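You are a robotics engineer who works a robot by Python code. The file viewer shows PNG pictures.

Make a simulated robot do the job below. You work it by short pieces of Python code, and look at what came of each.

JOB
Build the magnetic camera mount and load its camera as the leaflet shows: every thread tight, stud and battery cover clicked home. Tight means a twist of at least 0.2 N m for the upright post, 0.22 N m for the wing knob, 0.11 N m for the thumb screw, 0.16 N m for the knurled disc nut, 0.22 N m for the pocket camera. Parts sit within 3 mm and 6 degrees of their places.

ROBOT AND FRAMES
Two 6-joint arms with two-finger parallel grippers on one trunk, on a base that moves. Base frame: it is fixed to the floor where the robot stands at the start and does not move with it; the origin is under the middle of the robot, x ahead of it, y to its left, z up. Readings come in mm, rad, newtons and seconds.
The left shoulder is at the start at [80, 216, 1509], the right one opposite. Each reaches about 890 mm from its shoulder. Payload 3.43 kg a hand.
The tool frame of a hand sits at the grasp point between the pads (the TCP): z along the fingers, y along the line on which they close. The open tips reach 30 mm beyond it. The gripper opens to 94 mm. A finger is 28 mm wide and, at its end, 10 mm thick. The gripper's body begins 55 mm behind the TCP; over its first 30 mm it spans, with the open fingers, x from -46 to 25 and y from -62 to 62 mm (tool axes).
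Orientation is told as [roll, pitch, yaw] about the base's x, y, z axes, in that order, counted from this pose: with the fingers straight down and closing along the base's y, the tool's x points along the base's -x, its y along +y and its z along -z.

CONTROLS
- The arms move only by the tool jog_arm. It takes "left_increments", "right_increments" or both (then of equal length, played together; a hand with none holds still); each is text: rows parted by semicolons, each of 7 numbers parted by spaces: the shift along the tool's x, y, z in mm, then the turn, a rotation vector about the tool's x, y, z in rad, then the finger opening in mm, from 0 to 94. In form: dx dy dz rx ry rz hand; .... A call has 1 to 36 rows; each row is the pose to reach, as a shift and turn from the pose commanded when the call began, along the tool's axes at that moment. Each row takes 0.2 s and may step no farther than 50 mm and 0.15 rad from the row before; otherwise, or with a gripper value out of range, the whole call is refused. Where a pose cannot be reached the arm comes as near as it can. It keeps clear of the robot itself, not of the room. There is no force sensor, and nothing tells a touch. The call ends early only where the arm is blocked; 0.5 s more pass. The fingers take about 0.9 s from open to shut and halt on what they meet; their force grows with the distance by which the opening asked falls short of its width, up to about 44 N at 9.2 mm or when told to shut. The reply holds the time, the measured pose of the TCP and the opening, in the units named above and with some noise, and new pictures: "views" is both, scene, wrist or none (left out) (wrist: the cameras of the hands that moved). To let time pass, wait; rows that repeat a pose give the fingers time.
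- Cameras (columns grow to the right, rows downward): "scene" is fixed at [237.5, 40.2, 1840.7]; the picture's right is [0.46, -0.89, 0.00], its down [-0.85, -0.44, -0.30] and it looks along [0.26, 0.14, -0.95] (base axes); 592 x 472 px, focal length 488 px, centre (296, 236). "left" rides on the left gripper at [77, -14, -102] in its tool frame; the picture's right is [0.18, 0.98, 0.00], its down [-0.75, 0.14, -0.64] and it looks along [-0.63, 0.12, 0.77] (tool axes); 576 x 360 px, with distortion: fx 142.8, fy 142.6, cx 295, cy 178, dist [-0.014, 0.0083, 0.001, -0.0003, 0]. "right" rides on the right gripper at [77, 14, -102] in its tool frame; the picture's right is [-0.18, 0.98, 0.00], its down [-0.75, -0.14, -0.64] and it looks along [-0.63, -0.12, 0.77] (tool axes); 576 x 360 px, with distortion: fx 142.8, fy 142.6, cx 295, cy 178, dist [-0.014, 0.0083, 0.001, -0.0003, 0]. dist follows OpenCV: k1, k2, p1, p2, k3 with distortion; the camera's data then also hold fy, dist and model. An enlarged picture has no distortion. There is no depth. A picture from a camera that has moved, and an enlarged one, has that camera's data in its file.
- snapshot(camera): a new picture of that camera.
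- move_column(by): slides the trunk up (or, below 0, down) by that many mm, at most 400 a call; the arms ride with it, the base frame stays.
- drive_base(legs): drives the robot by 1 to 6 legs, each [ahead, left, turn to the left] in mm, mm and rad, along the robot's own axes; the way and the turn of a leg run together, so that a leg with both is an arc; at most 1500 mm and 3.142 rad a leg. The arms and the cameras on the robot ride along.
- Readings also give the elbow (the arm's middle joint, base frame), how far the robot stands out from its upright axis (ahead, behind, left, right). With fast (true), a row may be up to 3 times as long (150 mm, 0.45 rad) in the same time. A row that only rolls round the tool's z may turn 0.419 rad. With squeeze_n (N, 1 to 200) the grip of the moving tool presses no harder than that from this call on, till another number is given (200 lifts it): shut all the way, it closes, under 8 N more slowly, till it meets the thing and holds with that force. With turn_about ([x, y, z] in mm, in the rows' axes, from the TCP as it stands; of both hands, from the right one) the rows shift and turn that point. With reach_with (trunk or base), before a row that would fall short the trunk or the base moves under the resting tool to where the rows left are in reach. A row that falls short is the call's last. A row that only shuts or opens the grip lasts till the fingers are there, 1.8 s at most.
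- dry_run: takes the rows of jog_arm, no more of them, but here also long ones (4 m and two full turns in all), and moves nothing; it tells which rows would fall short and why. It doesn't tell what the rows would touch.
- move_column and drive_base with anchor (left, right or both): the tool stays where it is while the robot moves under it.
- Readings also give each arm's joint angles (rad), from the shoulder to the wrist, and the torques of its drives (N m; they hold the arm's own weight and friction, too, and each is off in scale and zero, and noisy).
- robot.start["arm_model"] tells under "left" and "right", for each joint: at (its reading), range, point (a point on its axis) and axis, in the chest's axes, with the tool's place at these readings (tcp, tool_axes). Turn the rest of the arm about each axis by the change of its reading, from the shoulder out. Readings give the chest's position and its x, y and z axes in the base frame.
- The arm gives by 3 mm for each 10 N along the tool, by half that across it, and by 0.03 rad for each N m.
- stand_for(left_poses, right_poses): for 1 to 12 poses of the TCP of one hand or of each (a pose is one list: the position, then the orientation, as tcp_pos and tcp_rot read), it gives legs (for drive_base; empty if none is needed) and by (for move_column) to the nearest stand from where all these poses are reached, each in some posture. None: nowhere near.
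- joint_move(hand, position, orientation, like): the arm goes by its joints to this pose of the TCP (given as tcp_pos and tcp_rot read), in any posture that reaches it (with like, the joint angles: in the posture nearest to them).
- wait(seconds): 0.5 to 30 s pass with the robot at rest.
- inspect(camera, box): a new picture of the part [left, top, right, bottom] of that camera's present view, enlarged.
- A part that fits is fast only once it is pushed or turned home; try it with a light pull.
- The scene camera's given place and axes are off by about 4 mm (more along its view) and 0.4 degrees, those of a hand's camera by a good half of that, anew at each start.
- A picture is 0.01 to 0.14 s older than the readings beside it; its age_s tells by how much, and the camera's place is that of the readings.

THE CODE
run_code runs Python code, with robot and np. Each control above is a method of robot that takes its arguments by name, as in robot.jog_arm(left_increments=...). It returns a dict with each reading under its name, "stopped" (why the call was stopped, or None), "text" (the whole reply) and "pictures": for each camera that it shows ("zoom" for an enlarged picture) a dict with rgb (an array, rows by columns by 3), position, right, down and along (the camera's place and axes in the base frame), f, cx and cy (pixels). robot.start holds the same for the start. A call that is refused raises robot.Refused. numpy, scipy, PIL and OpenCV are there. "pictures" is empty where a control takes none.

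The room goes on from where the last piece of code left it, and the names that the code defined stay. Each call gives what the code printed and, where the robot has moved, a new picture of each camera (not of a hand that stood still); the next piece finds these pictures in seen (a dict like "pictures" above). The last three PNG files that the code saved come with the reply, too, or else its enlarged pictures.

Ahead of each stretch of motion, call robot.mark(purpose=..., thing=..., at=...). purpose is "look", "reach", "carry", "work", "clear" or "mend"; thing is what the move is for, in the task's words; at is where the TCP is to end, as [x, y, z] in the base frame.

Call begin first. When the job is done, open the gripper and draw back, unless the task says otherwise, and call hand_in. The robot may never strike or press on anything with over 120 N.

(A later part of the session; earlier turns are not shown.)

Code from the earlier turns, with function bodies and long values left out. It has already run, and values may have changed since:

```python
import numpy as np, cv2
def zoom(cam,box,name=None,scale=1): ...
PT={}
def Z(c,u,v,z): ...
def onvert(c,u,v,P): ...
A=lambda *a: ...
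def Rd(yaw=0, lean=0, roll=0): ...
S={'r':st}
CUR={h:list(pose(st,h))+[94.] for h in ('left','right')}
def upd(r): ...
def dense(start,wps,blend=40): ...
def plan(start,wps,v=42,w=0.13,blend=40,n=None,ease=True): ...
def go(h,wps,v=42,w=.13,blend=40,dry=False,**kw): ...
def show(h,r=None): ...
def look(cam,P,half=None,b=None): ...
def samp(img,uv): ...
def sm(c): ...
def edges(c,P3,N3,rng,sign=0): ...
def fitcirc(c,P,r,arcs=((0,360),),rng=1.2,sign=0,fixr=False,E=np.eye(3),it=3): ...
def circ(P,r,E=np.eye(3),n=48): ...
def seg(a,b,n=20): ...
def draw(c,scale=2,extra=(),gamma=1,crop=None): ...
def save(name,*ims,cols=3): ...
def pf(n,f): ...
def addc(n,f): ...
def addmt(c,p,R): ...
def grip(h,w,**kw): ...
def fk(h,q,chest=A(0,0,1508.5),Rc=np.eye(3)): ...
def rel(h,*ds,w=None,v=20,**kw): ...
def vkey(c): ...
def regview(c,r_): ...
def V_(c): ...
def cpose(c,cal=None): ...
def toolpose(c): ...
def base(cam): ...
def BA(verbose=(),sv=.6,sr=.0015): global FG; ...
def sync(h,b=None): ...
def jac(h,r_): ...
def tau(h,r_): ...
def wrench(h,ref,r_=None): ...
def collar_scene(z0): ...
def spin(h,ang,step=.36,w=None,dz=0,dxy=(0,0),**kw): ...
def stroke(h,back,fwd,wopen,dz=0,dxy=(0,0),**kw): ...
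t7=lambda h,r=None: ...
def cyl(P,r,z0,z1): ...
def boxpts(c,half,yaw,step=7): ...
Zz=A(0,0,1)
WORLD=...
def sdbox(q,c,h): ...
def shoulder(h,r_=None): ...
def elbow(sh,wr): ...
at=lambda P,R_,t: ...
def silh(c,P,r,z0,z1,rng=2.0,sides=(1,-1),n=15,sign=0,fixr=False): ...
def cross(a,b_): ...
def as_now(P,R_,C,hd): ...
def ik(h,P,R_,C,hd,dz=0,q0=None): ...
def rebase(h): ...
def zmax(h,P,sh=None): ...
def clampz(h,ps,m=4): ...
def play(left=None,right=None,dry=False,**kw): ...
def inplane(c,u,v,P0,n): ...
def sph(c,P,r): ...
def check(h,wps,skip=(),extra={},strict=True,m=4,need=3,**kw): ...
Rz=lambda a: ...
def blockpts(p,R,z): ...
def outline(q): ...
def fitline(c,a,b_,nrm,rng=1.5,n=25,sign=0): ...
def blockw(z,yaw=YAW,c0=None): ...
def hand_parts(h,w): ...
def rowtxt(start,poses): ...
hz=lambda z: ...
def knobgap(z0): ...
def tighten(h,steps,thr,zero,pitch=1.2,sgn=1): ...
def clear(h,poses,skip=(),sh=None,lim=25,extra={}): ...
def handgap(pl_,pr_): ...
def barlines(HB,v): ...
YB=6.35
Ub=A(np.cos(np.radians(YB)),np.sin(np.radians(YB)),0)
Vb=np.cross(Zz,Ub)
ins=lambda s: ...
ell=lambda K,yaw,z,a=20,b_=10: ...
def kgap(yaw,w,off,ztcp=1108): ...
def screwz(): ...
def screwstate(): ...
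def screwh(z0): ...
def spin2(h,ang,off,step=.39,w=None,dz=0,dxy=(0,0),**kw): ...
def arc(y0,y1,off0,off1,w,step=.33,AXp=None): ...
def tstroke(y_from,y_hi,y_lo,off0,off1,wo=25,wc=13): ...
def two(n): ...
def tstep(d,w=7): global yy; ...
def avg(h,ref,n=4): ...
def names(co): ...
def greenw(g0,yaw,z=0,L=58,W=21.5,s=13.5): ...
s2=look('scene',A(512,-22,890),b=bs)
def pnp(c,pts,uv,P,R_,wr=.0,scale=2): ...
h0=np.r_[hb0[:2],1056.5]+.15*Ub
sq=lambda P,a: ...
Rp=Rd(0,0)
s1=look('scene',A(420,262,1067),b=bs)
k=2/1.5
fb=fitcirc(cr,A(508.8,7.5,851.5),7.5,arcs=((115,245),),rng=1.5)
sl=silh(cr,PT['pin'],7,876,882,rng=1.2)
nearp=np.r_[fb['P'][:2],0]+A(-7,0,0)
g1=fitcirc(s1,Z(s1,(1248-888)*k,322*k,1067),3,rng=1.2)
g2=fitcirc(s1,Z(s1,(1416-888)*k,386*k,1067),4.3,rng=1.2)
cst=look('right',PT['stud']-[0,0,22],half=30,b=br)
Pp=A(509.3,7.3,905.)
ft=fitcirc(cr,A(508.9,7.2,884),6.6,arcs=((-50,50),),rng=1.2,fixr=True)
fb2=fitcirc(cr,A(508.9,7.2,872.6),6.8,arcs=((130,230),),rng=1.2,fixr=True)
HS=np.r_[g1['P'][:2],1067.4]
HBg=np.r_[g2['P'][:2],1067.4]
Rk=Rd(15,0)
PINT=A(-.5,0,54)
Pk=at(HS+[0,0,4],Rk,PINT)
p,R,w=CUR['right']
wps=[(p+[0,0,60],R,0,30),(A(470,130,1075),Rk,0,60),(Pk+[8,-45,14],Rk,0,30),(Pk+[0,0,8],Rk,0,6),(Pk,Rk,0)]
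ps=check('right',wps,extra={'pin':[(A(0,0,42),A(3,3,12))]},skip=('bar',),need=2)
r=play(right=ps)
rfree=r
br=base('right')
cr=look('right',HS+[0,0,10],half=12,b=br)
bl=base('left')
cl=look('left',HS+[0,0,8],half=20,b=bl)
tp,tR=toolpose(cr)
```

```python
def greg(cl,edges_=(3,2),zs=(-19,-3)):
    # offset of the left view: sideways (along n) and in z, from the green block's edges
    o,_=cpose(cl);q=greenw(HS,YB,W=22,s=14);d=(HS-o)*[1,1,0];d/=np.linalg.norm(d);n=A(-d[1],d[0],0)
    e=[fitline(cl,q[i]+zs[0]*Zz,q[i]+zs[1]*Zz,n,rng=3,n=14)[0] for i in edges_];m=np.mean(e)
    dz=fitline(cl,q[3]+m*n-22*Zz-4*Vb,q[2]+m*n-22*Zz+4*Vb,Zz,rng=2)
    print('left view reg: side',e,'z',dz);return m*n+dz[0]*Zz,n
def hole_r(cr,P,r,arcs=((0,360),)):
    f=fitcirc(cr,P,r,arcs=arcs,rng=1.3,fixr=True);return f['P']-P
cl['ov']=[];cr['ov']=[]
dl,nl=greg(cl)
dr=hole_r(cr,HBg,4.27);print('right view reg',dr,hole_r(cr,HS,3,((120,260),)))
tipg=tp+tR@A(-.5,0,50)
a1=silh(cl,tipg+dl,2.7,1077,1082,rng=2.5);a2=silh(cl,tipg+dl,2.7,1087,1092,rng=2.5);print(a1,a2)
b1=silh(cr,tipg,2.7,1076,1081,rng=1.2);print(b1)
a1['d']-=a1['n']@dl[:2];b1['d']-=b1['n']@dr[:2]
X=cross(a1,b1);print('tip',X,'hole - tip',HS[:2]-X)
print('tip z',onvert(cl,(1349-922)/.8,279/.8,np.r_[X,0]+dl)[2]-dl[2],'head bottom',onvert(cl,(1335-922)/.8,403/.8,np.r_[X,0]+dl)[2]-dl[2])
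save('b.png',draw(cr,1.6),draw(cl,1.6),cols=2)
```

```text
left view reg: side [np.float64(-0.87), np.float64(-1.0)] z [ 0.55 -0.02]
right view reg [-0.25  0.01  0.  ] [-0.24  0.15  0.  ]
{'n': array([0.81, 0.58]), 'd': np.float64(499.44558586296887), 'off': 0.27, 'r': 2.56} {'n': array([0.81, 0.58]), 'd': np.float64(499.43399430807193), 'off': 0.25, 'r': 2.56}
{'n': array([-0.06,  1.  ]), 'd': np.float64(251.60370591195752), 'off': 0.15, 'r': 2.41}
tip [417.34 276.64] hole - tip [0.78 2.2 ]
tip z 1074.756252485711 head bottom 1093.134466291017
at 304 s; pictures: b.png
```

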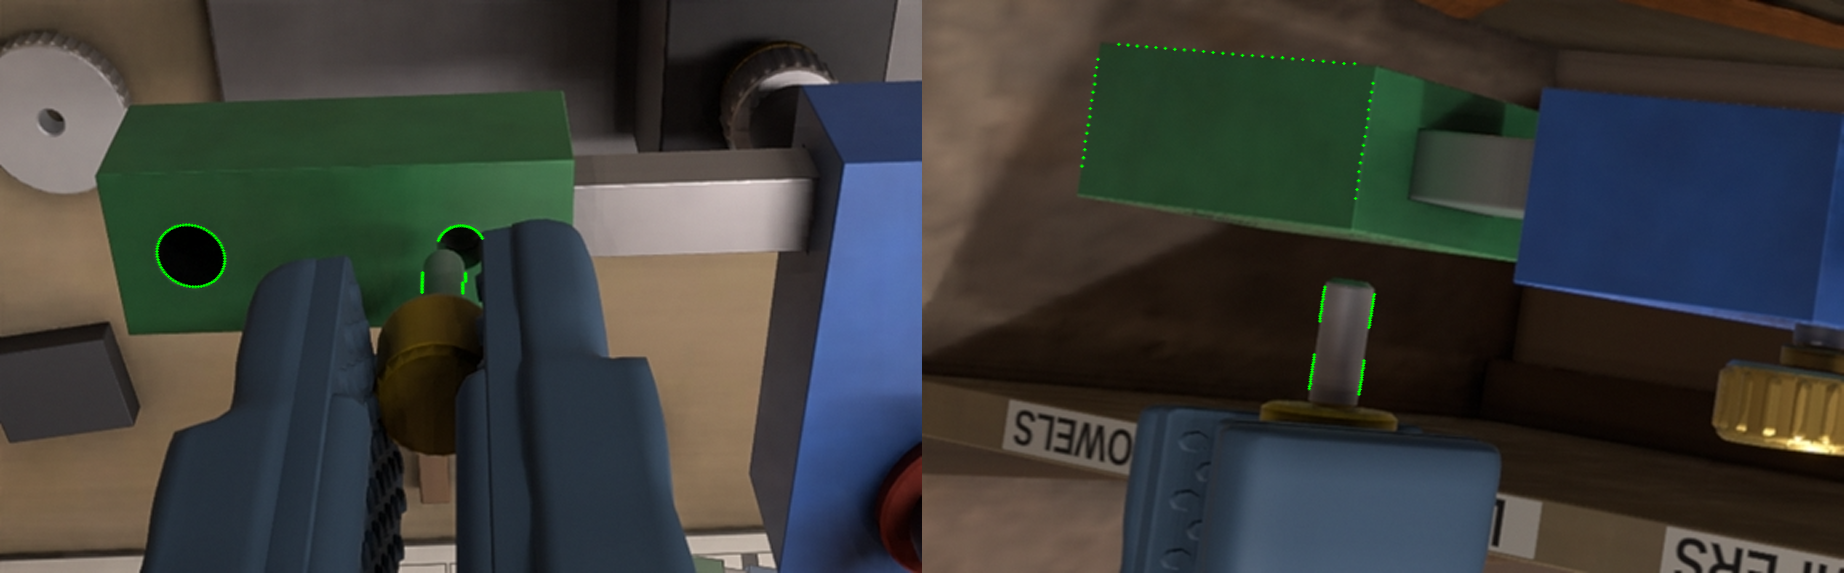

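```python
def pinm(z0,r_=2.5,H=None,gap=3.5):
    global cl,cr
    H=HS if H is None else H
    br=base('right');cr=look('right',H+[0,0,10],half=12,b=br);bl=base('left');cl=look('left',H+[0,0,8],half=20,b=bl)
    dl,nl=greg(cl);dr=hole_r(cr,HBg,4.27)
    a1=silh(cl,H+dl,r_,z0+2,z0+12,rng=2.);b1=silh(cr,H+dr,r_,z0+1.5,z0+6,rng=1.2)
    a1['d']-=a1['n']@dl[:2];b1['d']-=b1['n']@dr[:2];X=cross(a1,b1);print(a1['r'],b1['r'],'hole - tip',H[:2]-X)
    save('a.png',draw(cr,1.6),draw(cl,1.6),cols=2);return H[:2]-X
r=rel('right',A(.8,2.2,-5.3),v=4);show('right');rfree=r
e=pinm(1069.5)
```

```text
right t 305.2 pos [ 419.3  278.2 1119.5] err [ 0.86 -2.71 -0.6 ] rot err deg [-0.01  0.06 -0.27] w 11.9 
  q [-0.686, 0.895, 0.0, 0.84, 0.0, -1.733, 1.038] tau [0.65, 25.26, 0.17, 5.08, 0.0, 0.33, -0.18] chest z 1509.0
left view reg: side [np.float64(-0.62), np.float64(-0.8)] z [ 0.07 -0.  ]
2.57 2.54 hole - tip [-0.91 -0.31]
at 305 s; pictures: scene, right, a.png
```

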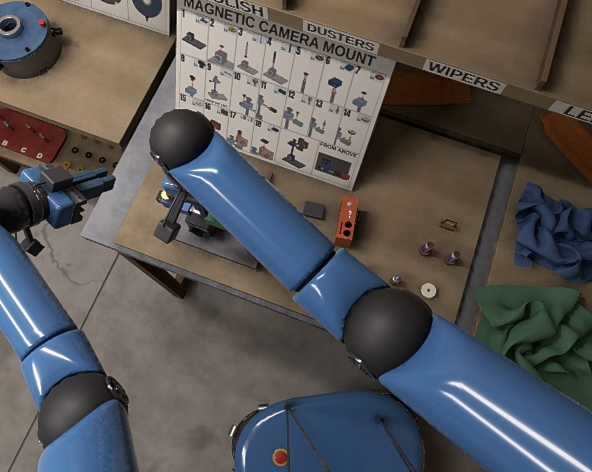

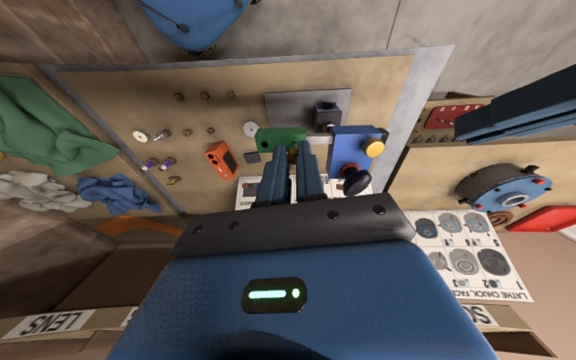

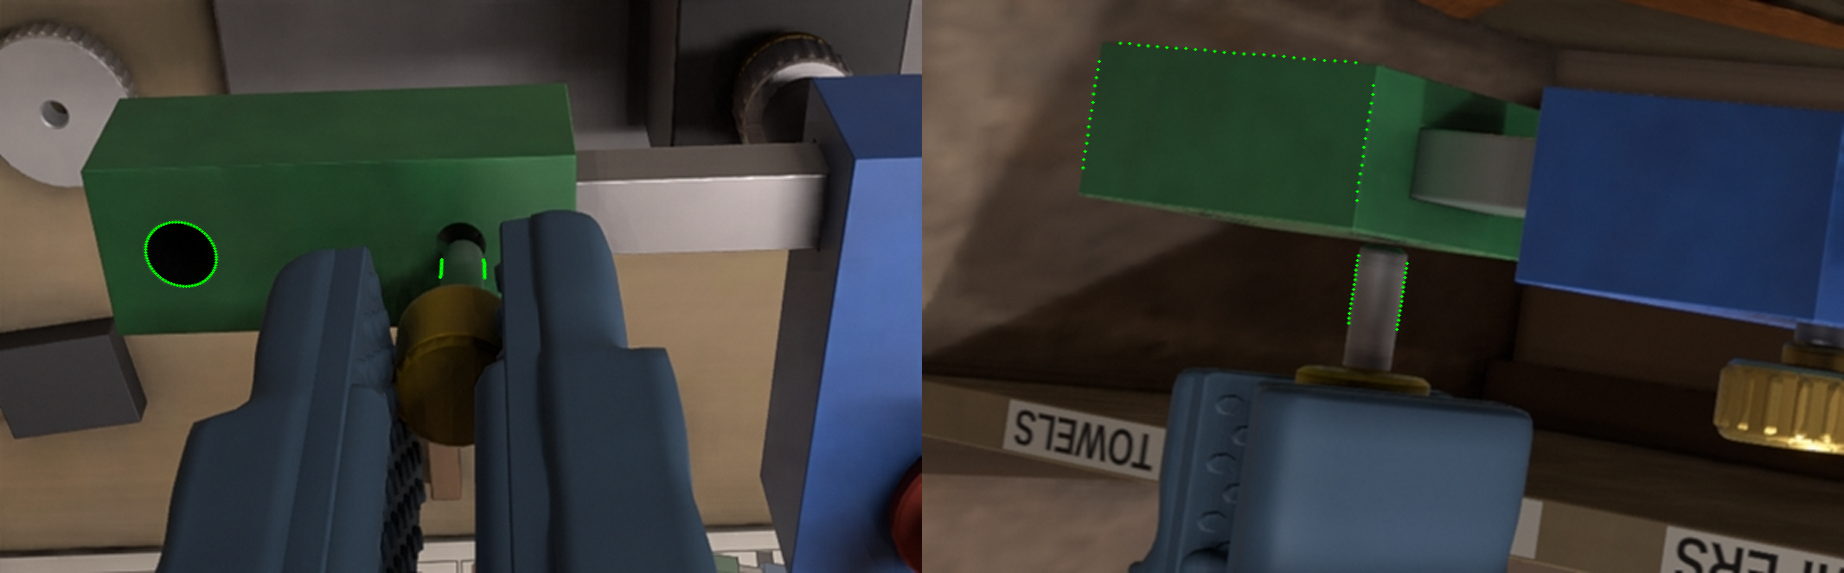

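```python
r=rel('right',A(-.75,-.2,-1),A(-.75,-.2,-5.5),v=2.5);show('right');wv=wrench('right',rfree);print(wv)
if wv[2]>-5:
    r=rel('right',A(0,0,-7),v=3.5);show('right');wv=wrench('right',rfree);print(wv)
br=base('right');cr=look('right',HS+[0,0,10],half=12,b=br);bl=base('left');cl=look('left',HS+[0,0,8],half=20,b=bl)
save('b.png',draw(cr,1.4),draw(cl,1.4),cols=2)
```

```text
right t 306.1 pos [ 417.9  280.  1114.5] err [ 0.21 -0.71 -0.1 ] rot err deg [-0.13  0.03 -0.27] w 11.9 
  q [-0.688, 0.897, 0.0, 0.82, 0.0, -1.717, 1.04] tau [0.08, 26.25, -0.01, 5.21, 0.2, 0.48, -0.18] chest z 1509.0
[-0.16  2.79  0.38 -0.37  0.12 -0.  ]
right t 307.2 pos [ 417.9  279.3 1108.5] err [ 0.21 -1.41  0.9 ] rot err deg [-0.13  0.03 -0.27] w 11.9 
  q [-0.688, 0.895, 0.0, 0.801, 0.0, -1.695, 1.04] tau [0.12, 26.31, 0.02, 4.89, 0.06, 0.51, -0.2] chest z 1509.0
[ 0.47  4.66 -0.38 -0.77  0.1   0.02]
at 307 s; pictures: scene, right, b.png
```

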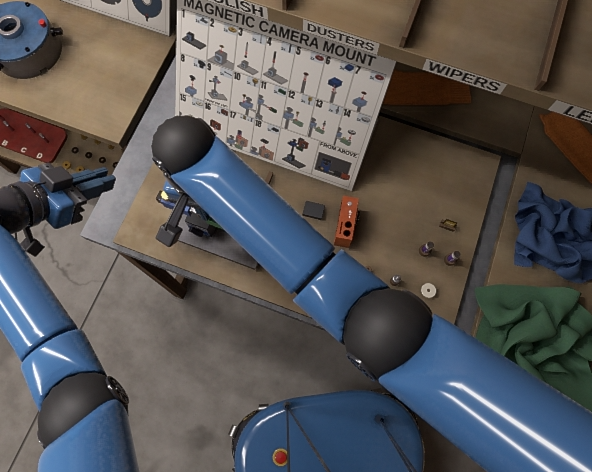

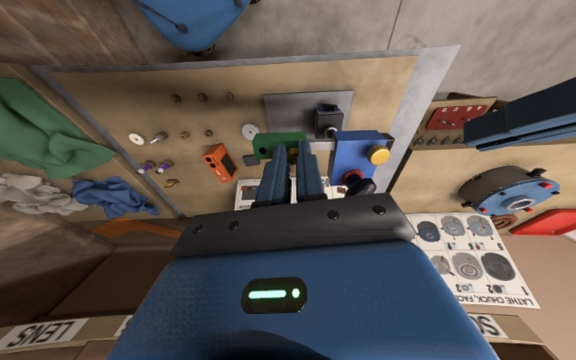

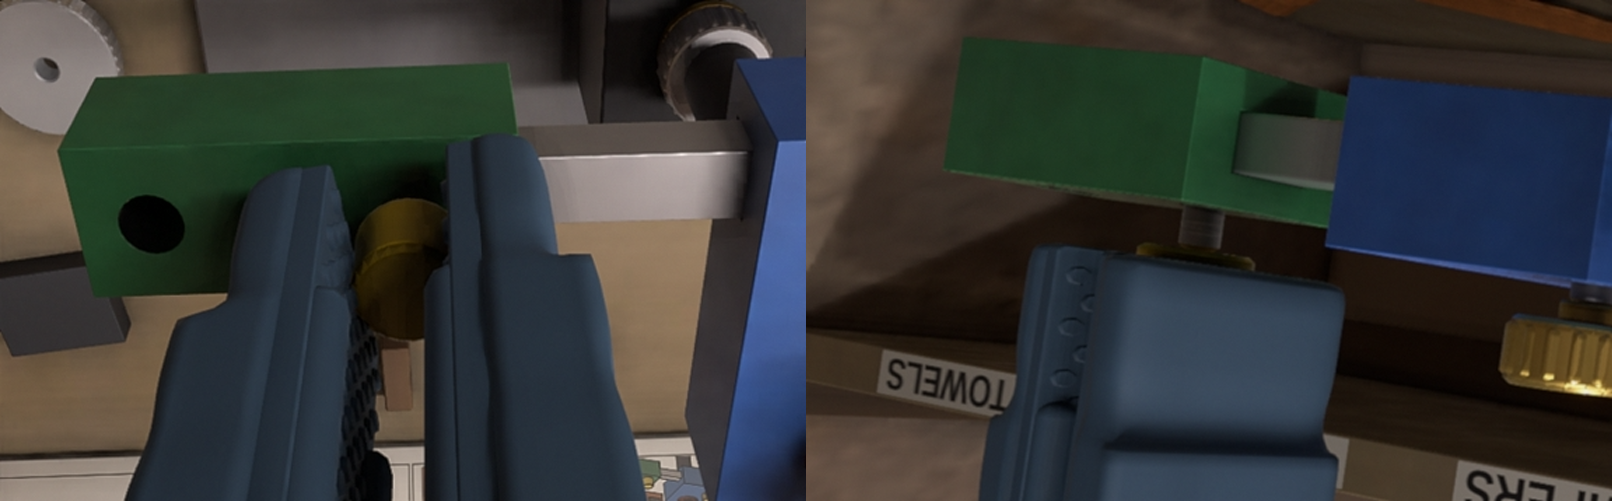

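```python
rmid=S['r']
r=rel('right',A(0,0,-10),v=3.5);show('right');print(wrench('right',rmid))
bl=base('left');cl=look('left',HS+[0,0,8],half=20,b=bl);br=base('right');cr=look('right',HS+[0,0,5],half=12,b=br)
cl['ov']=[];print(greg(cl))
save('c.png',draw(cr,1.4,gamma=.7),draw(cl,1.4,gamma=.7),cols=2)
```

```text
right t 308.5 pos [ 417.5  278.2 1100.8] err [-0.19 -2.51  3.2 ] rot err deg [ 0.01 -0.06 -0.27] w 11.9 
  q [-0.688, 0.897, 0.0, 0.773, -0.002, -1.669, 1.04] tau [0.56, 23.47, 0.32, 3.74, 0.27, 0.51, -0.23] chest z 1507.4
[ 0.27 -1.72 -3.88  0.41  0.25  0.03]
left view reg: side [np.float64(-1.09), np.float64(-1.18)] z [ 0.14 -0.06]
(array([-0.91, -0.67,  0.14]), array([0.81, 0.59, 0.  ]))
at 308 s; pictures: scene, right, c.png
```

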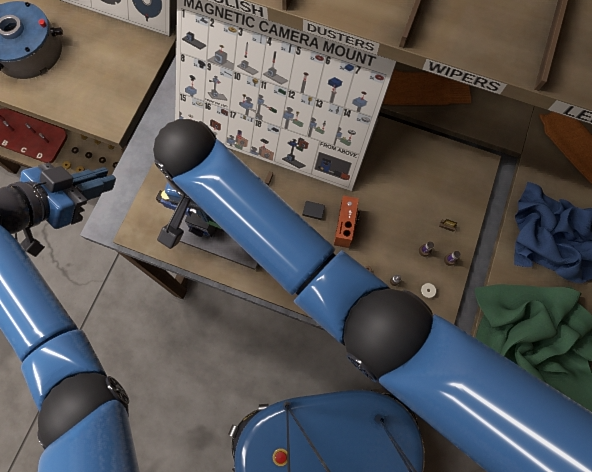

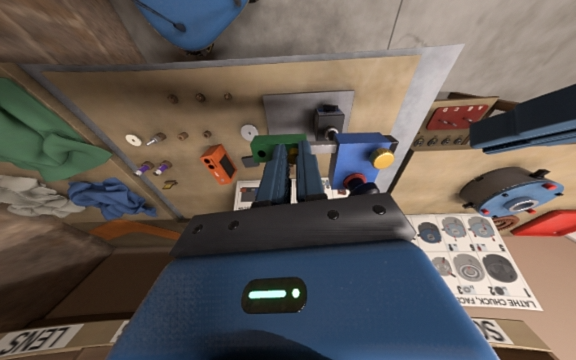

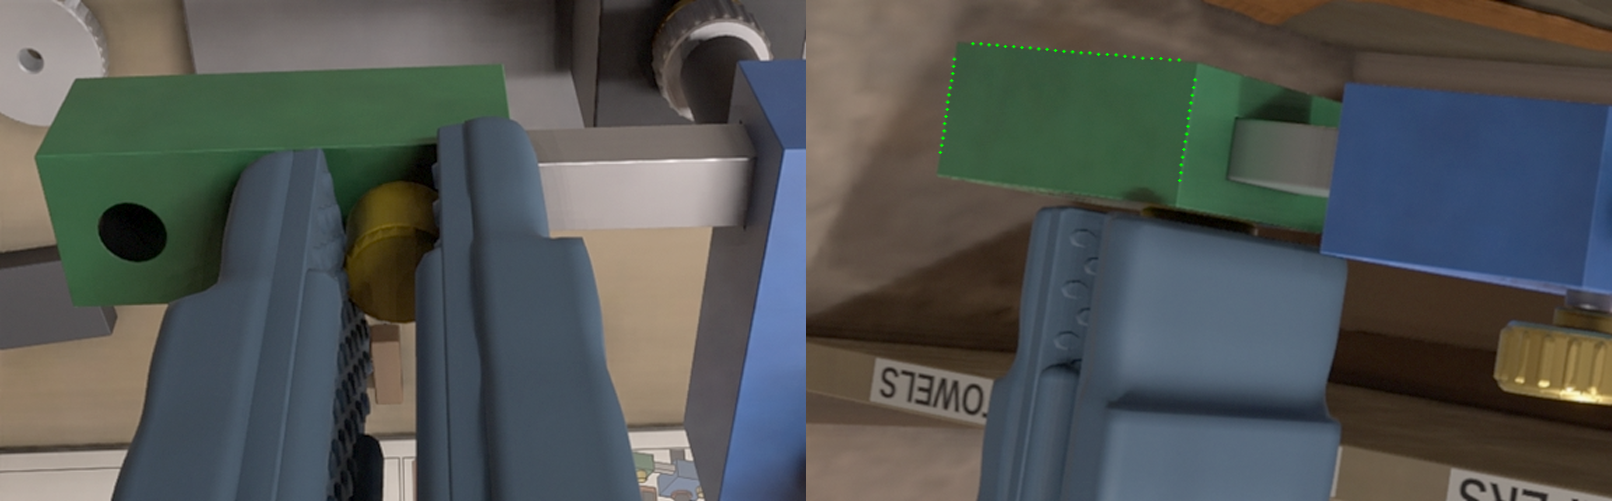

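```python
k=2/1.5;cst['ov']=[]
o,_=cpose(cst)
fb=fitcirc(cst,A(516,-52,851.5),9,arcs=((70,200),),rng=2);pf('holder base',fb);SP=fb['P'].copy()
dd=(o-SP)*[1,1,0];dd/=np.linalg.norm(dd)
sl=silh(cst,SP,8,870,877,rng=1.5,sides=(1,-1));print(sl)
print('collar bottom',onvert(cst,(1318-864)*k,171*k,SP+dd*8),'collar top',onvert(cst,(1300-864)*k,218*k,SP+dd*8),'tip',onvert(cst,(1247-864)*k,362*k,SP))
print(silh(cst,SP,3,886,898,rng=1.5))
print('scene tip',onvert(s2,387*2,(732-472)*2,SP),Z(s2,387*2,(732-472)*2,902))
bs=base('scene');im=[zoom('scene',b)['rgb'] for b in ((300,100,398,178),(170,95,268,173),(240,110,338,188))]
save('a.png',draw(cst,1),*im,cols=2)
```

```text
holder base [515.77 -52.49 851.5 ] r 8.81 mad 0.029
{'n': array([0.67, 0.74]), 'd': np.float64(307.12391501819985), 'off': 0.03, 'r': 8.0}
collar bottom [508.14 -48.91 868.18] collar top [508.57 -48.48 880.59] tip [515.69 -52.58 902.38]
{'n': array([0.67, 0.74]), 'd': np.float64(307.0191054979568), 'off': -0.08, 'r': 2.9}
scene tip [516.03 -51.67 900.2 ] [515.49 -51.5  902.  ]
at 308 s; pictures: a.png
```

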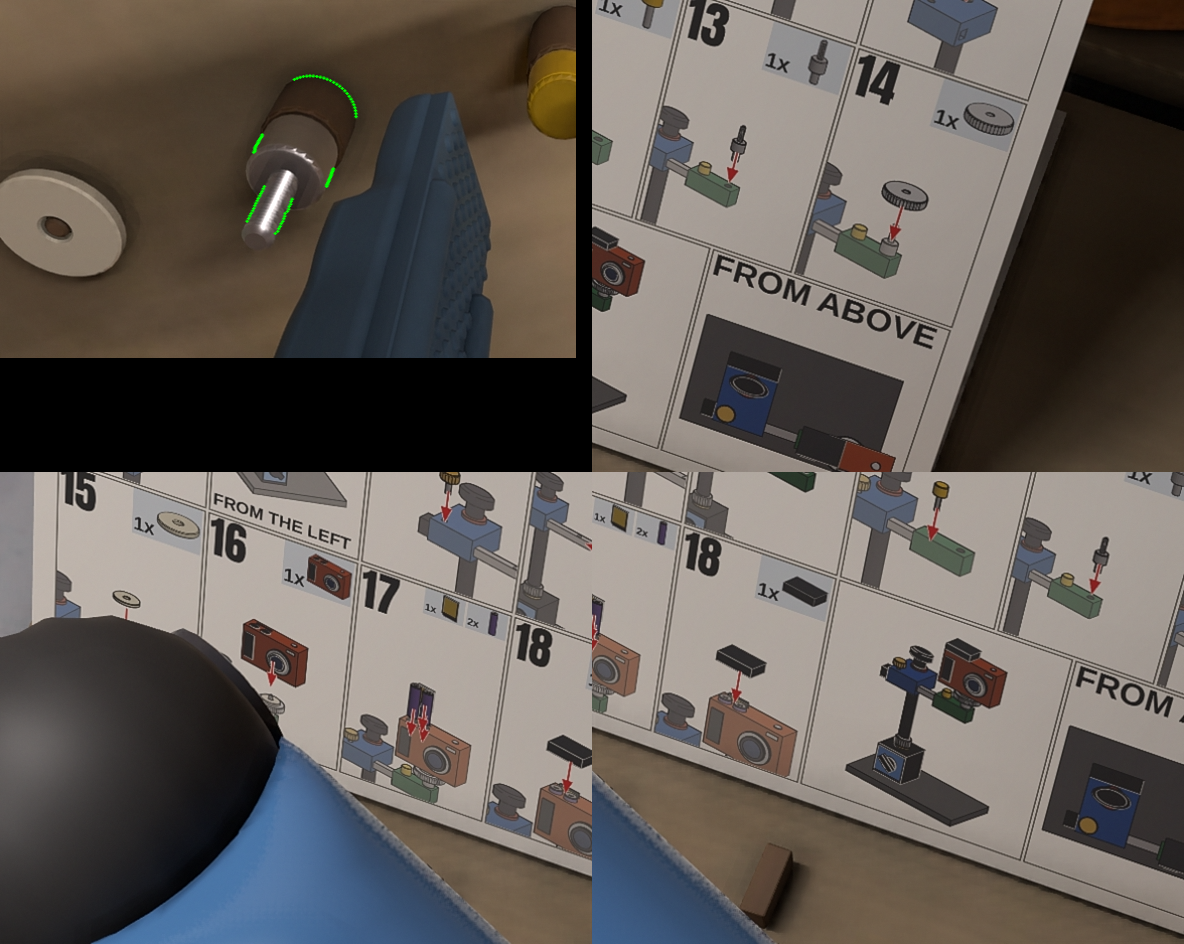

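```python
p,R,w=CUR['right']
robot.mark(purpose='clear',thing='yellow pin',at=list(np.round(p+[0,0,25],1)))
r=play(right=[(p+[0,0,2.5],R,24)])
WORLD['pinon']=cyl(HS,6.8,1067.4,1079)
Rp=Rd(5,0);Ps=A(515.8,-52.3,900.5)
wps=[(p+[0,0,32],R,26,16),(A(450,170,1112),Rd(10,0),28,60),(Ps+[0,0,100],Rp,28,50),(Ps+[0,0,24],Rp,28)]
ps=check('right',wps,skip=('stud','bar'),need=2)
robot.mark(purpose='reach',thing='stud',at=list(np.round(Ps,1)))
r=play(right=ps);show('right')
br=base('right');cr=look('right',A(515.8,-52.3,878),half=20,b=br)
fb=fitcirc(cr,SP,8.8,arcs=((115,245),),rng=1.5,fixr=True);pf('holder base',fb);print(silh(cr,SP,8,870,877,rng=1.2))
bs=base('scene');s1=look('scene',A(420,262,1067),b=bs)
g2=fitcirc(s1,HBg,4.3,rng=1.5);pf('big',g2);print(g2['P']-HBg)
save('b.png',draw(cr,1.4),draw(s1,1.2),cols=2)
```

```text
clearance (60 rows): {('blue', 'finger'): (18.9, 0), ('greenon', 'finger'): (6.9, 0), ('pinon', 'finger'): (3.7, 0)}
every row is in reach
right t 312.2 pos [514.8 -54.5 924.5] err [-1.  -2.2  0. ] rot err deg [0.28 0.08 0.1 ] w 27.2 
  q [-0.18, 0.065, 0.0, 1.562, 0.003, -1.625, 0.7] tau [-0.05, 10.37, 0.57, 4.94, -0.08, 0.2, -0.11] chest z 1507.7
holder base [515.8  -52.82 851.5 ] r 8.8 mad 0.049
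{'n': array([0.08, 1.  ]), 'd': np.float64(-11.96016394110839), 'off': -0.42, 'r': 7.89}
big [ 421.37  244.91 1067.4 ] r 4.23 mad 0.03
[-0.34 -0.01  0.  ]
at 312 s; pictures: scene, right, b.png
```

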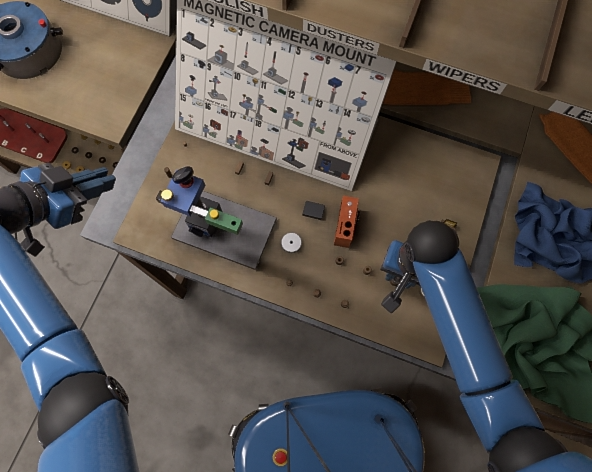

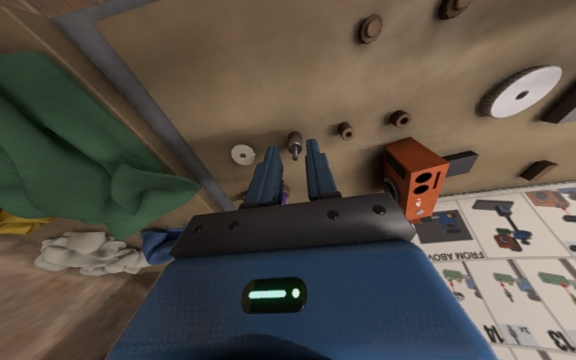

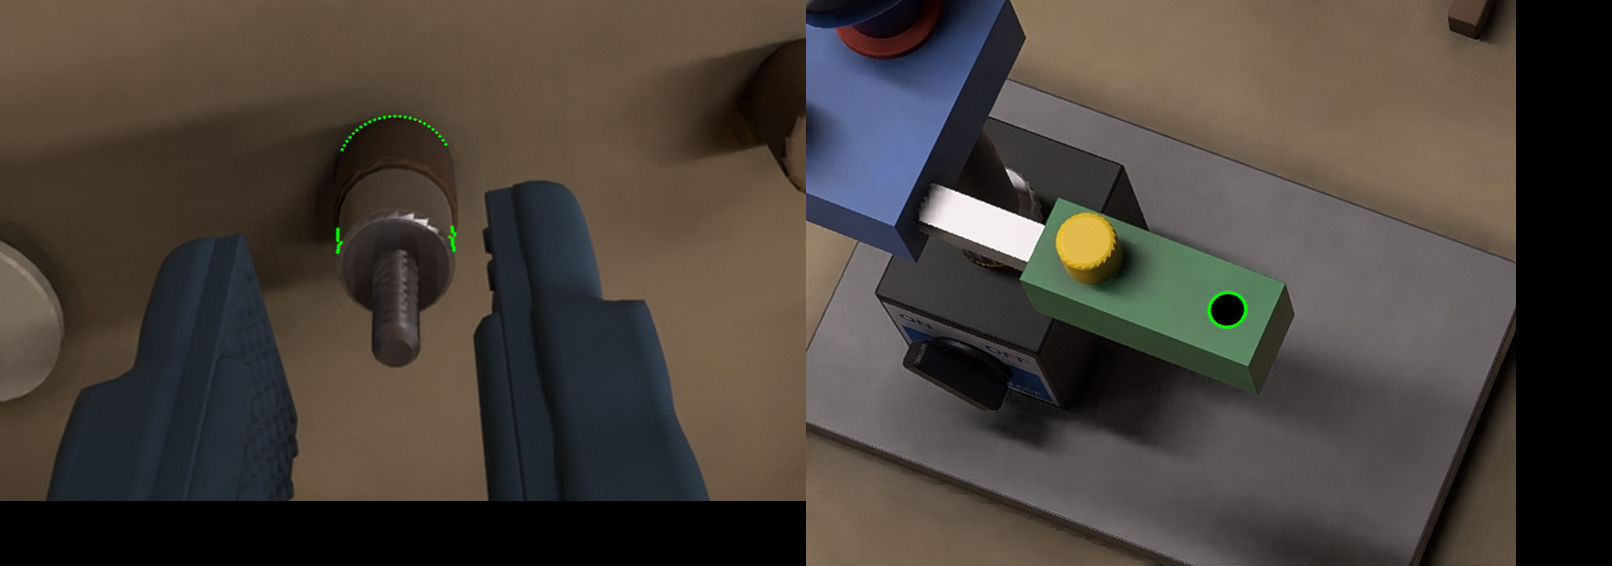

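```python
Ps=A(516.3,-51.8,900.)
r=go('right',[(Ps+[0,0,12],Rp,27,5),(Ps,Rp,27)],v=16);rfree=r;show('right')
r=grip('right',0);show('right');print(wrench('right',rfree))
br=base('right');cr=look('right',A(515.8,-52.3,880),half=12,b=br);tp,tR=toolpose(cr)
fb2=fitcirc(cr,A(515.8,-52.8,868.2),8,arcs=((130,230),),rng=1.2,fixr=True);print((fb2['P']-tp)@tR)
save('d.png',draw(cr,1.5))
```

```text
right t 313.1 pos [516.1 -53.5 898.6] err [-0.2 -1.7 -1.4] rot err deg [0.16 0.13 0.1 ] w 27.2 
  q [-0.182, 0.073, 0.0, 1.475, 0.003, -1.546, 0.702] tau [-0.05, 11.64, 0.35, 4.92, -0.01, 0.28, -0.09] chest z 1507.7
right t 313.9 pos [516.3 -53.1 898.5] err [ 0.  -1.3 -1.5] rot err deg [0.16 0.13 0.1 ] w 14.8 
  q [-0.182, 0.075, 0.0, 1.473, 0.002, -1.546, 0.702] tau [0.57, 11.56, 0.31, 4.81, 0.03, 0.26, -0.15] chest z 1507.7
[ 1.28 -1.12 -0.29  0.24  0.3   0.06]
[-0.74  0.08 30.55]
at 314 s; pictures: scene, right, d.png
```

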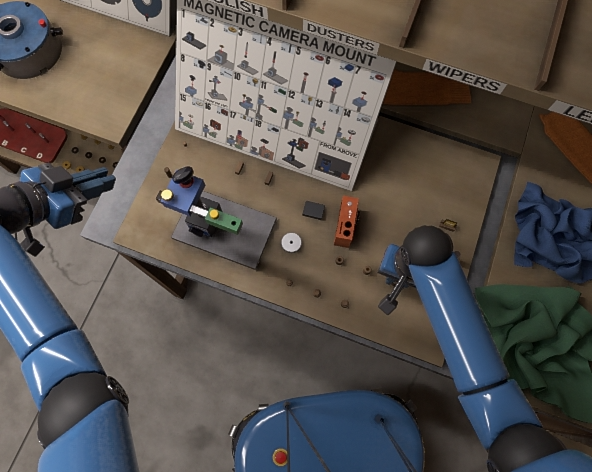

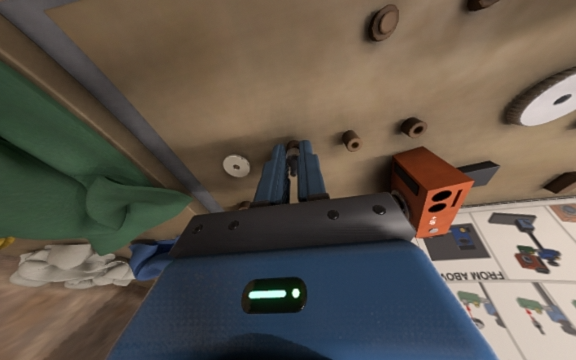

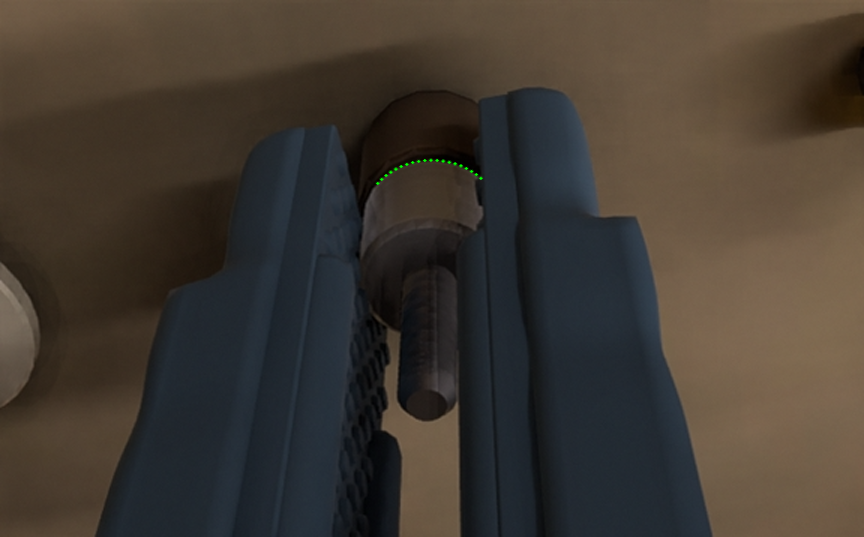

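```python
p,R,w=CUR['right']
r=play(right=[(p,R,22),(p+[0,0,3.6],R,22),(p+[0,0,3.6],R,22)]);show('right')
r=grip('right',0);show('right')
br=base('right');cr=look('right',A(515.8,-52.3,880),half=12,b=br);tp,tR=toolpose(cr)
fb2=fitcirc(cr,A(515.8,-52.8,868.2),8,arcs=((130,230),),rng=1.2,fixr=True);print((fb2['P']-tp)@tR)
save('a.png',draw(cr,1.5))
```

```text
right t 314.9 pos [514.9 -52.6 904.1] err [-1.4 -0.8  0.5] rot err deg [ 0.28  0.08 -0.02] w 22.4 
  q [-0.182, 0.072, 0.0, 1.489, 0.002, -1.559, 0.702] tau [0.02, 10.97, 0.38, 4.67, -0.02, 0.25, -0.08] chest z 1507.7
right t 315.7 pos [515.  -52.5 903.6] err [-1.3 -0.7  0. ] rot err deg [ 0.17  0.07 -0.02] w 14.0 
  q [-0.182, 0.073, 0.0, 1.487, 0.002, -1.557, 0.702] tau [0.78, 11.48, 0.08, 4.71, 0.04, 0.35, -0.15] chest z 1507.7
[-1.14 -0.07 34.97]
at 316 s; pictures: scene, right, a.png
```

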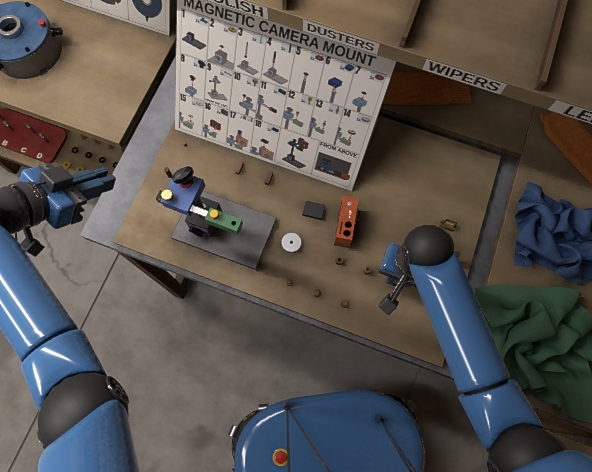

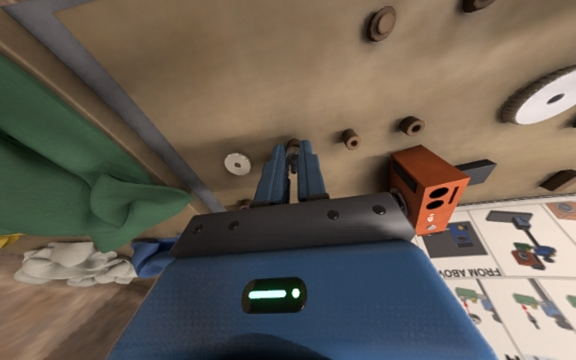

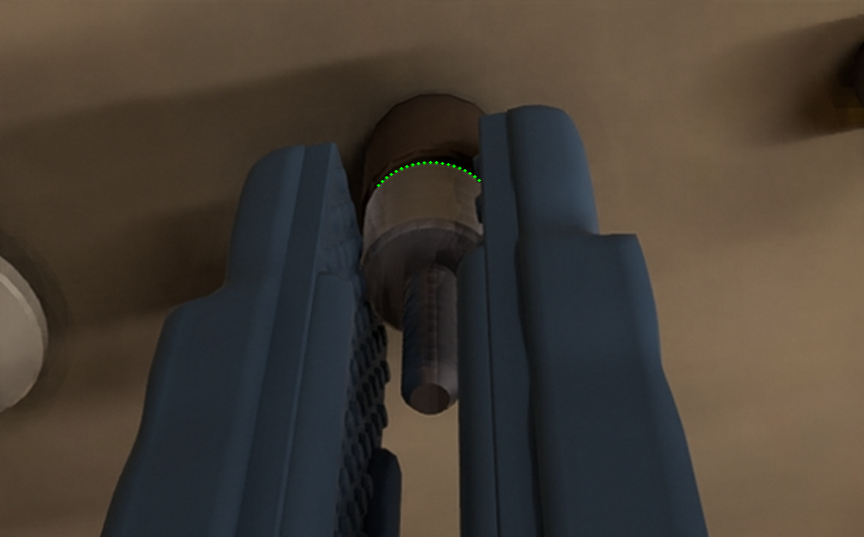

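```python
WORLD.pop('stud',None)
HBg=HBg+A(-.2,0,0);HS=HS+A(-.2,0,0)
Rk=Rd(10,0);STT=A(-1.1,0,51);Pk=at(HBg+[0,1.2,3],Rk,STT)
robot.mark(purpose='carry',thing='stud',at=list(np.round(Pk-[0,0,19],1)))
p,R,w=CUR['right']
wps=[(p+[0,0,60],R,0,30),(A(470,110,1065),Rk,0,60),(Pk+[8,-40,12],Rk,0,28),(Pk+[0,0,7],Rk,0,6),(Pk,Rk,0)]
ps=check('right',wps,extra={'pin':[(A(0,0,42),A(4,4,9))]},skip=('bar',),need=2)
r=play(right=ps);show('right');rfree=r
def studm(z0):
    global cl,cr
    H=HBg
    br=base('right');cr=look('right',H+[0,8,10],half=12,b=br);bl=base('left');cl=look('left',H+[0,0,8],half=20,b=bl)
    dl,nl=greg(cl);dr=hole_r(cr,HBg,4.27,((115,255),))
    a1=silh(cl,H+dl,4,z0+3,z0+12,rng=2.5);b1=silh(cr,H+dr,4,z0+2,z0+6,rng=1.5)
    a1['d']-=a1['n']@dl[:2];b1['d']-=b1['n']@dr[:2];X=cross(a1,b1);print(dr,a1['r'],b1['r'],'hole - tip',H[:2]-X)
    save('b.png',draw(cr,1.6),draw(cl,1.6),cols=2);return H[:2]-X
e=studm(1071)
```

```text
clearance (54 rows): {('greenon', 'pin'): (2.9, 53), ('pinon', 'finger'): (19.6, 53), ('pinon', 'pin'): (22.1, 52), ('greenon', 'finger'): (23.9, 53)}
every row is in reach
right t 318.6 pos [ 421.1  244.  1122.2] err [ 0.67 -1.93  0.8 ] rot err deg [ 0.02 -0.11 -0.03] w 14.0 
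  q [-0.668, 0.768, 0.0, 1.089, -0.003, -1.857, 1.101] tau [0.93, 23.76, 0.28, 4.75, 0.08, 0.37, -0.24] chest z 1507.7
left view reg: side [np.float64(-0.92), np.float64(-0.97)] z [ 0.43 -0.03]
[ 0.45 -0.6   0.  ] 4.05 5.29 hole - tip [-0.26 -0.19]
at 319 s; pictures: scene, right, b.png
```

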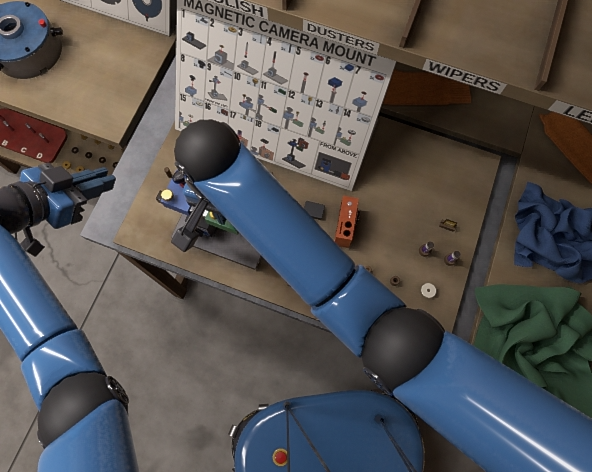

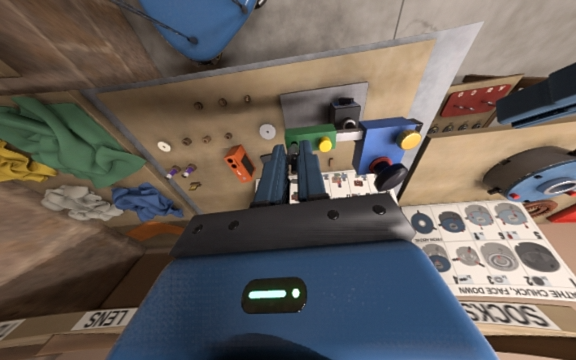

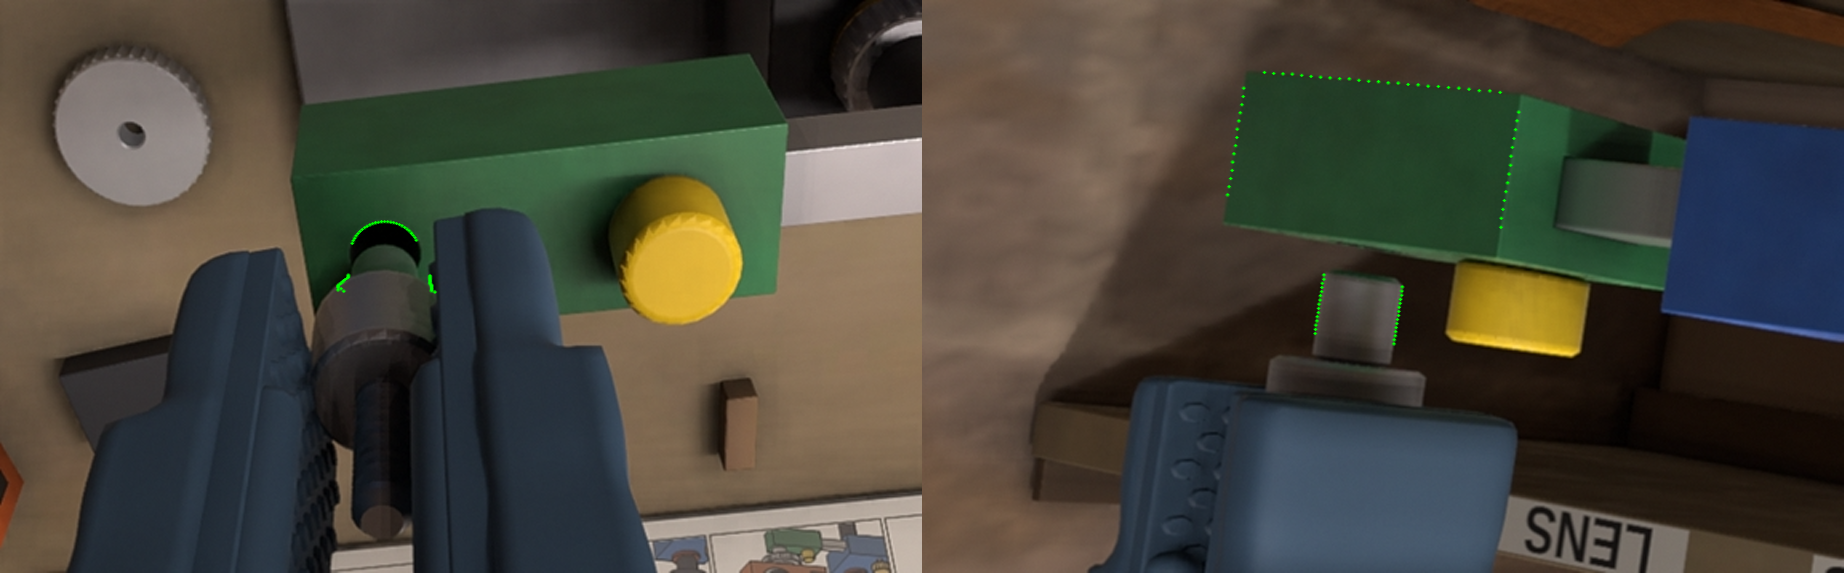

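```python
print('tip z',onvert(cl,(1362-922)/.8,274/.8,HBg+A(-.75,-.55,0))[2]-.43,'collar bottom',onvert(cl,(1350-922)/.8,362/.8,HBg+A(-.75,-.55,0))[2]-.43)
r=rel('right',A(-.2,0,-4.2),v=2.5);show('right');rfree=r
cl=look('left',HBg+[0,0,8],half=20);dl,nl=greg(cl);a1=silh(cl,HBg+dl,4,1072,1080,rng=1.5);print(a1)
cr=look('right',HBg+[0,0,8],half=10);dr=hole_r(cr,HBg,4.27,((115,255),));f=fitcirc(cr,HBg+dr+[0,0,2],4,arcs=((140,230),),fixr=True,rng=.8);print(f['P']-HBg-dr)
save('c.png',draw(cr,1.6),draw(cl,1.6),cols=2)
```

```text
tip z 1072.5360572500103 collar bottom 1086.2111843438001
right t 319.5 pos [ 422.1  244.6 1117.3] err [ 1.87 -1.33  0.1 ] rot err deg [-0.09 -0.13 -0.03] w 14.0 
  q [-0.667, 0.766, 0.0, 1.079, -0.002, -1.847, 1.1] tau [0.83, 24.59, 0.25, 4.76, 0.06, 0.33, -0.19] chest z 1507.7
left view reg: side [np.float64(-0.57), np.float64(-0.67)] z [-0.   -0.02]
{'n': array([0.84, 0.54]), 'd': np.float64(486.5750784815469), 'off': 0.27, 'r': 4.07}
[ 0.26 -0.65  2.  ]
at 320 s; pictures: scene, right, c.png
```

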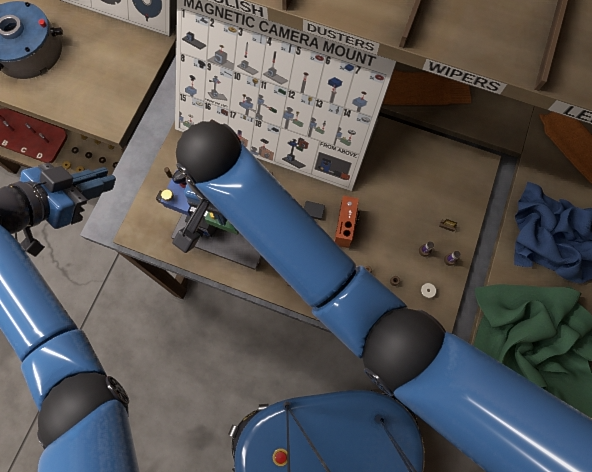

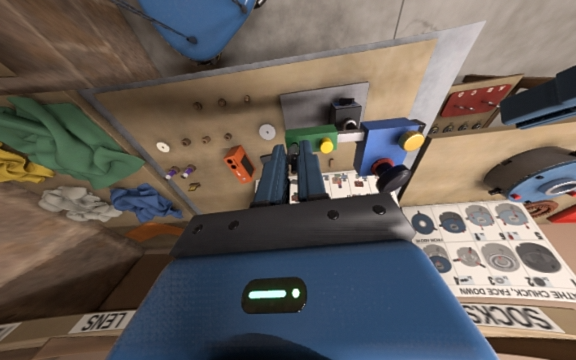

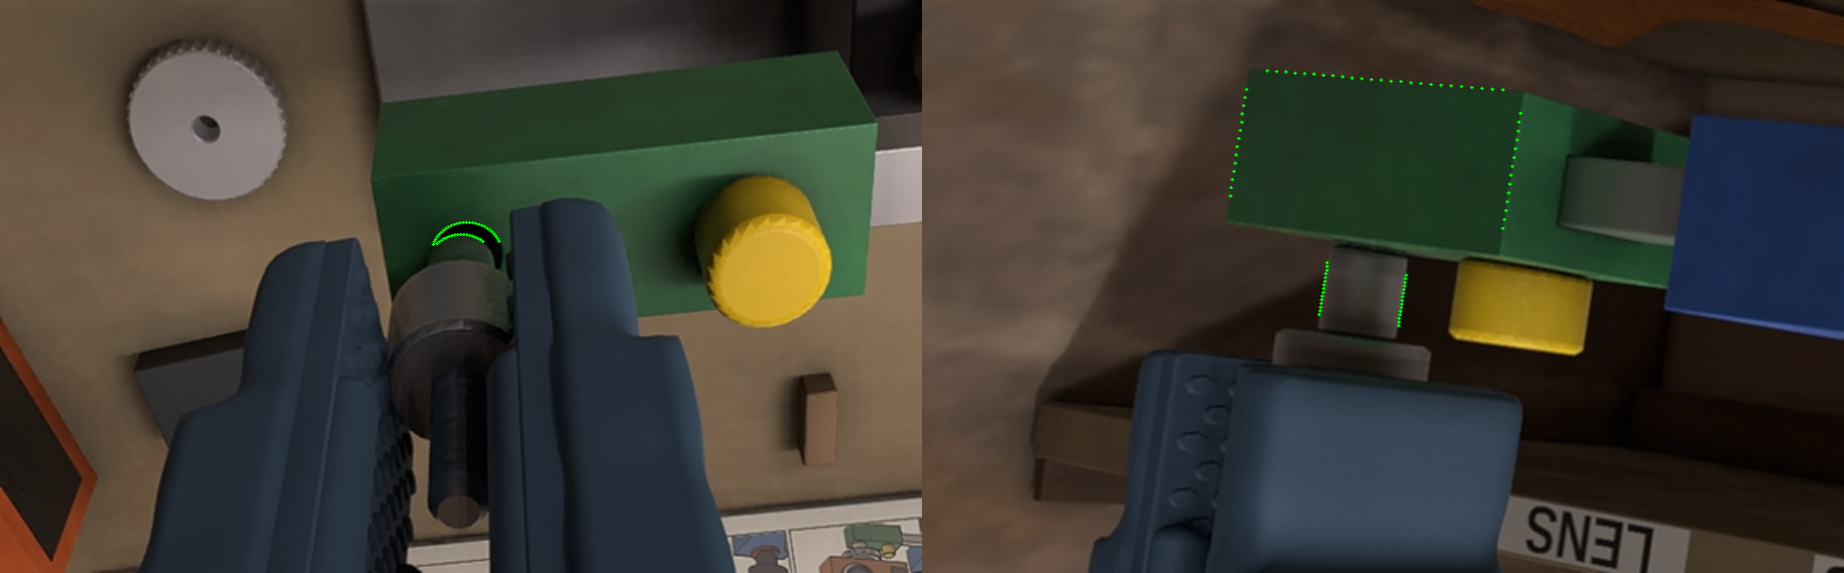

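```python
r=rel('right',A(-.6,.55,-.3),A(-.6,.55,-4.5),v=2);show('right');wv=wrench('right',rfree);print(wv)
def gapm():
    global cl
    cl=look('left',HBg+[0,0,8],half=20);dl,nl=greg(cl);return dl,nl
dl,nl=gapm();print(silh(cl,HBg+dl,4,1069,1076,rng=1.5))
save('a.png',draw(cl,1.6))
```

```text
right t 320.5 pos [ 420.   246.2 1111.8] err [ 0.37 -0.28 -0.9 ] rot err deg [-0.09 -0.13 -0.03] w 14.0 
  q [-0.668, 0.764, 0.0, 1.068, -0.002, -1.833, 1.101] tau [0.22, 23.78, 0.4, 4.97, 0.0, 0.37, -0.18] chest z 1507.7
[-1.82 -2.47 -0.29  0.53 -0.44 -0.01]
left view reg: side [np.float64(-0.64), np.float64(-0.73)] z [0.11 0.  ]
{'n': array([0.84, 0.54]), 'd': np.float64(486.49820322147605), 'off': 0.24, 'r': 4.06}
at 321 s; pictures: scene, right, a.png
```

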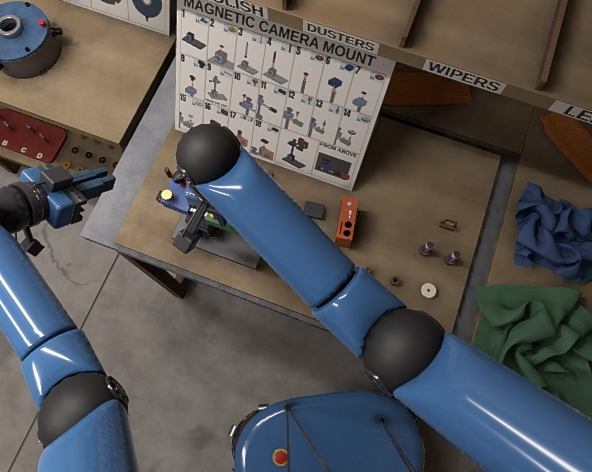

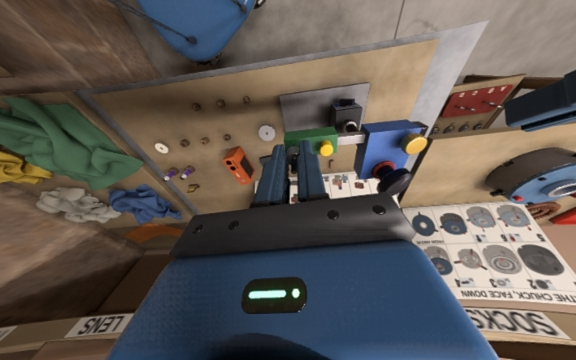

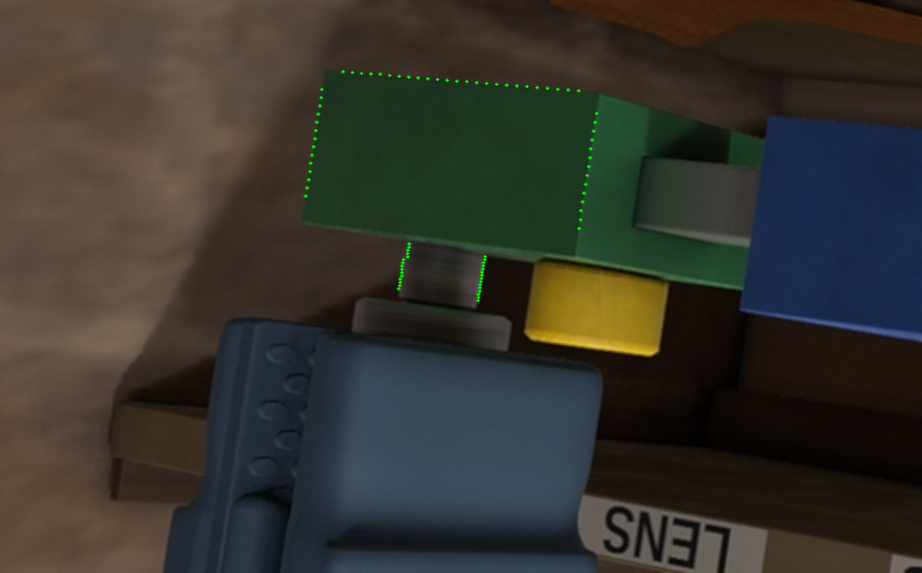

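```python
robot.mark(purpose='work',thing='stud',at=list(np.round(CUR['right'][0]-[0,0,10],1)))
rmid=S['r']
r=rel('right',A(0,0,-12),v=3.5);show('right');print(wrench('right',rmid))
dl,nl=gapm()
save('b.png',draw(cl,1.6,gamma=.7))
```

```text
right t 321.9 pos [ 419.9  244.8 1102.4] err [ 0.27 -1.68  1.7 ] rot err deg [ 0.15 -0.21 -0.09] w 14.0 
  q [-0.67, 0.759, 0.0, 1.047, -0.002, -1.803, 1.103] tau [0.72, 20.7, 0.09, 4.35, 0.16, 0.86, -0.22] chest z 1507.6
[-0.05 -3.24 -4.58  1.18 -0.01  0.04]
left view reg: side [np.float64(-0.33), np.float64(-1.24)] z [-0.07 -0.08]
at 322 s; pictures: scene, right, b.png
```

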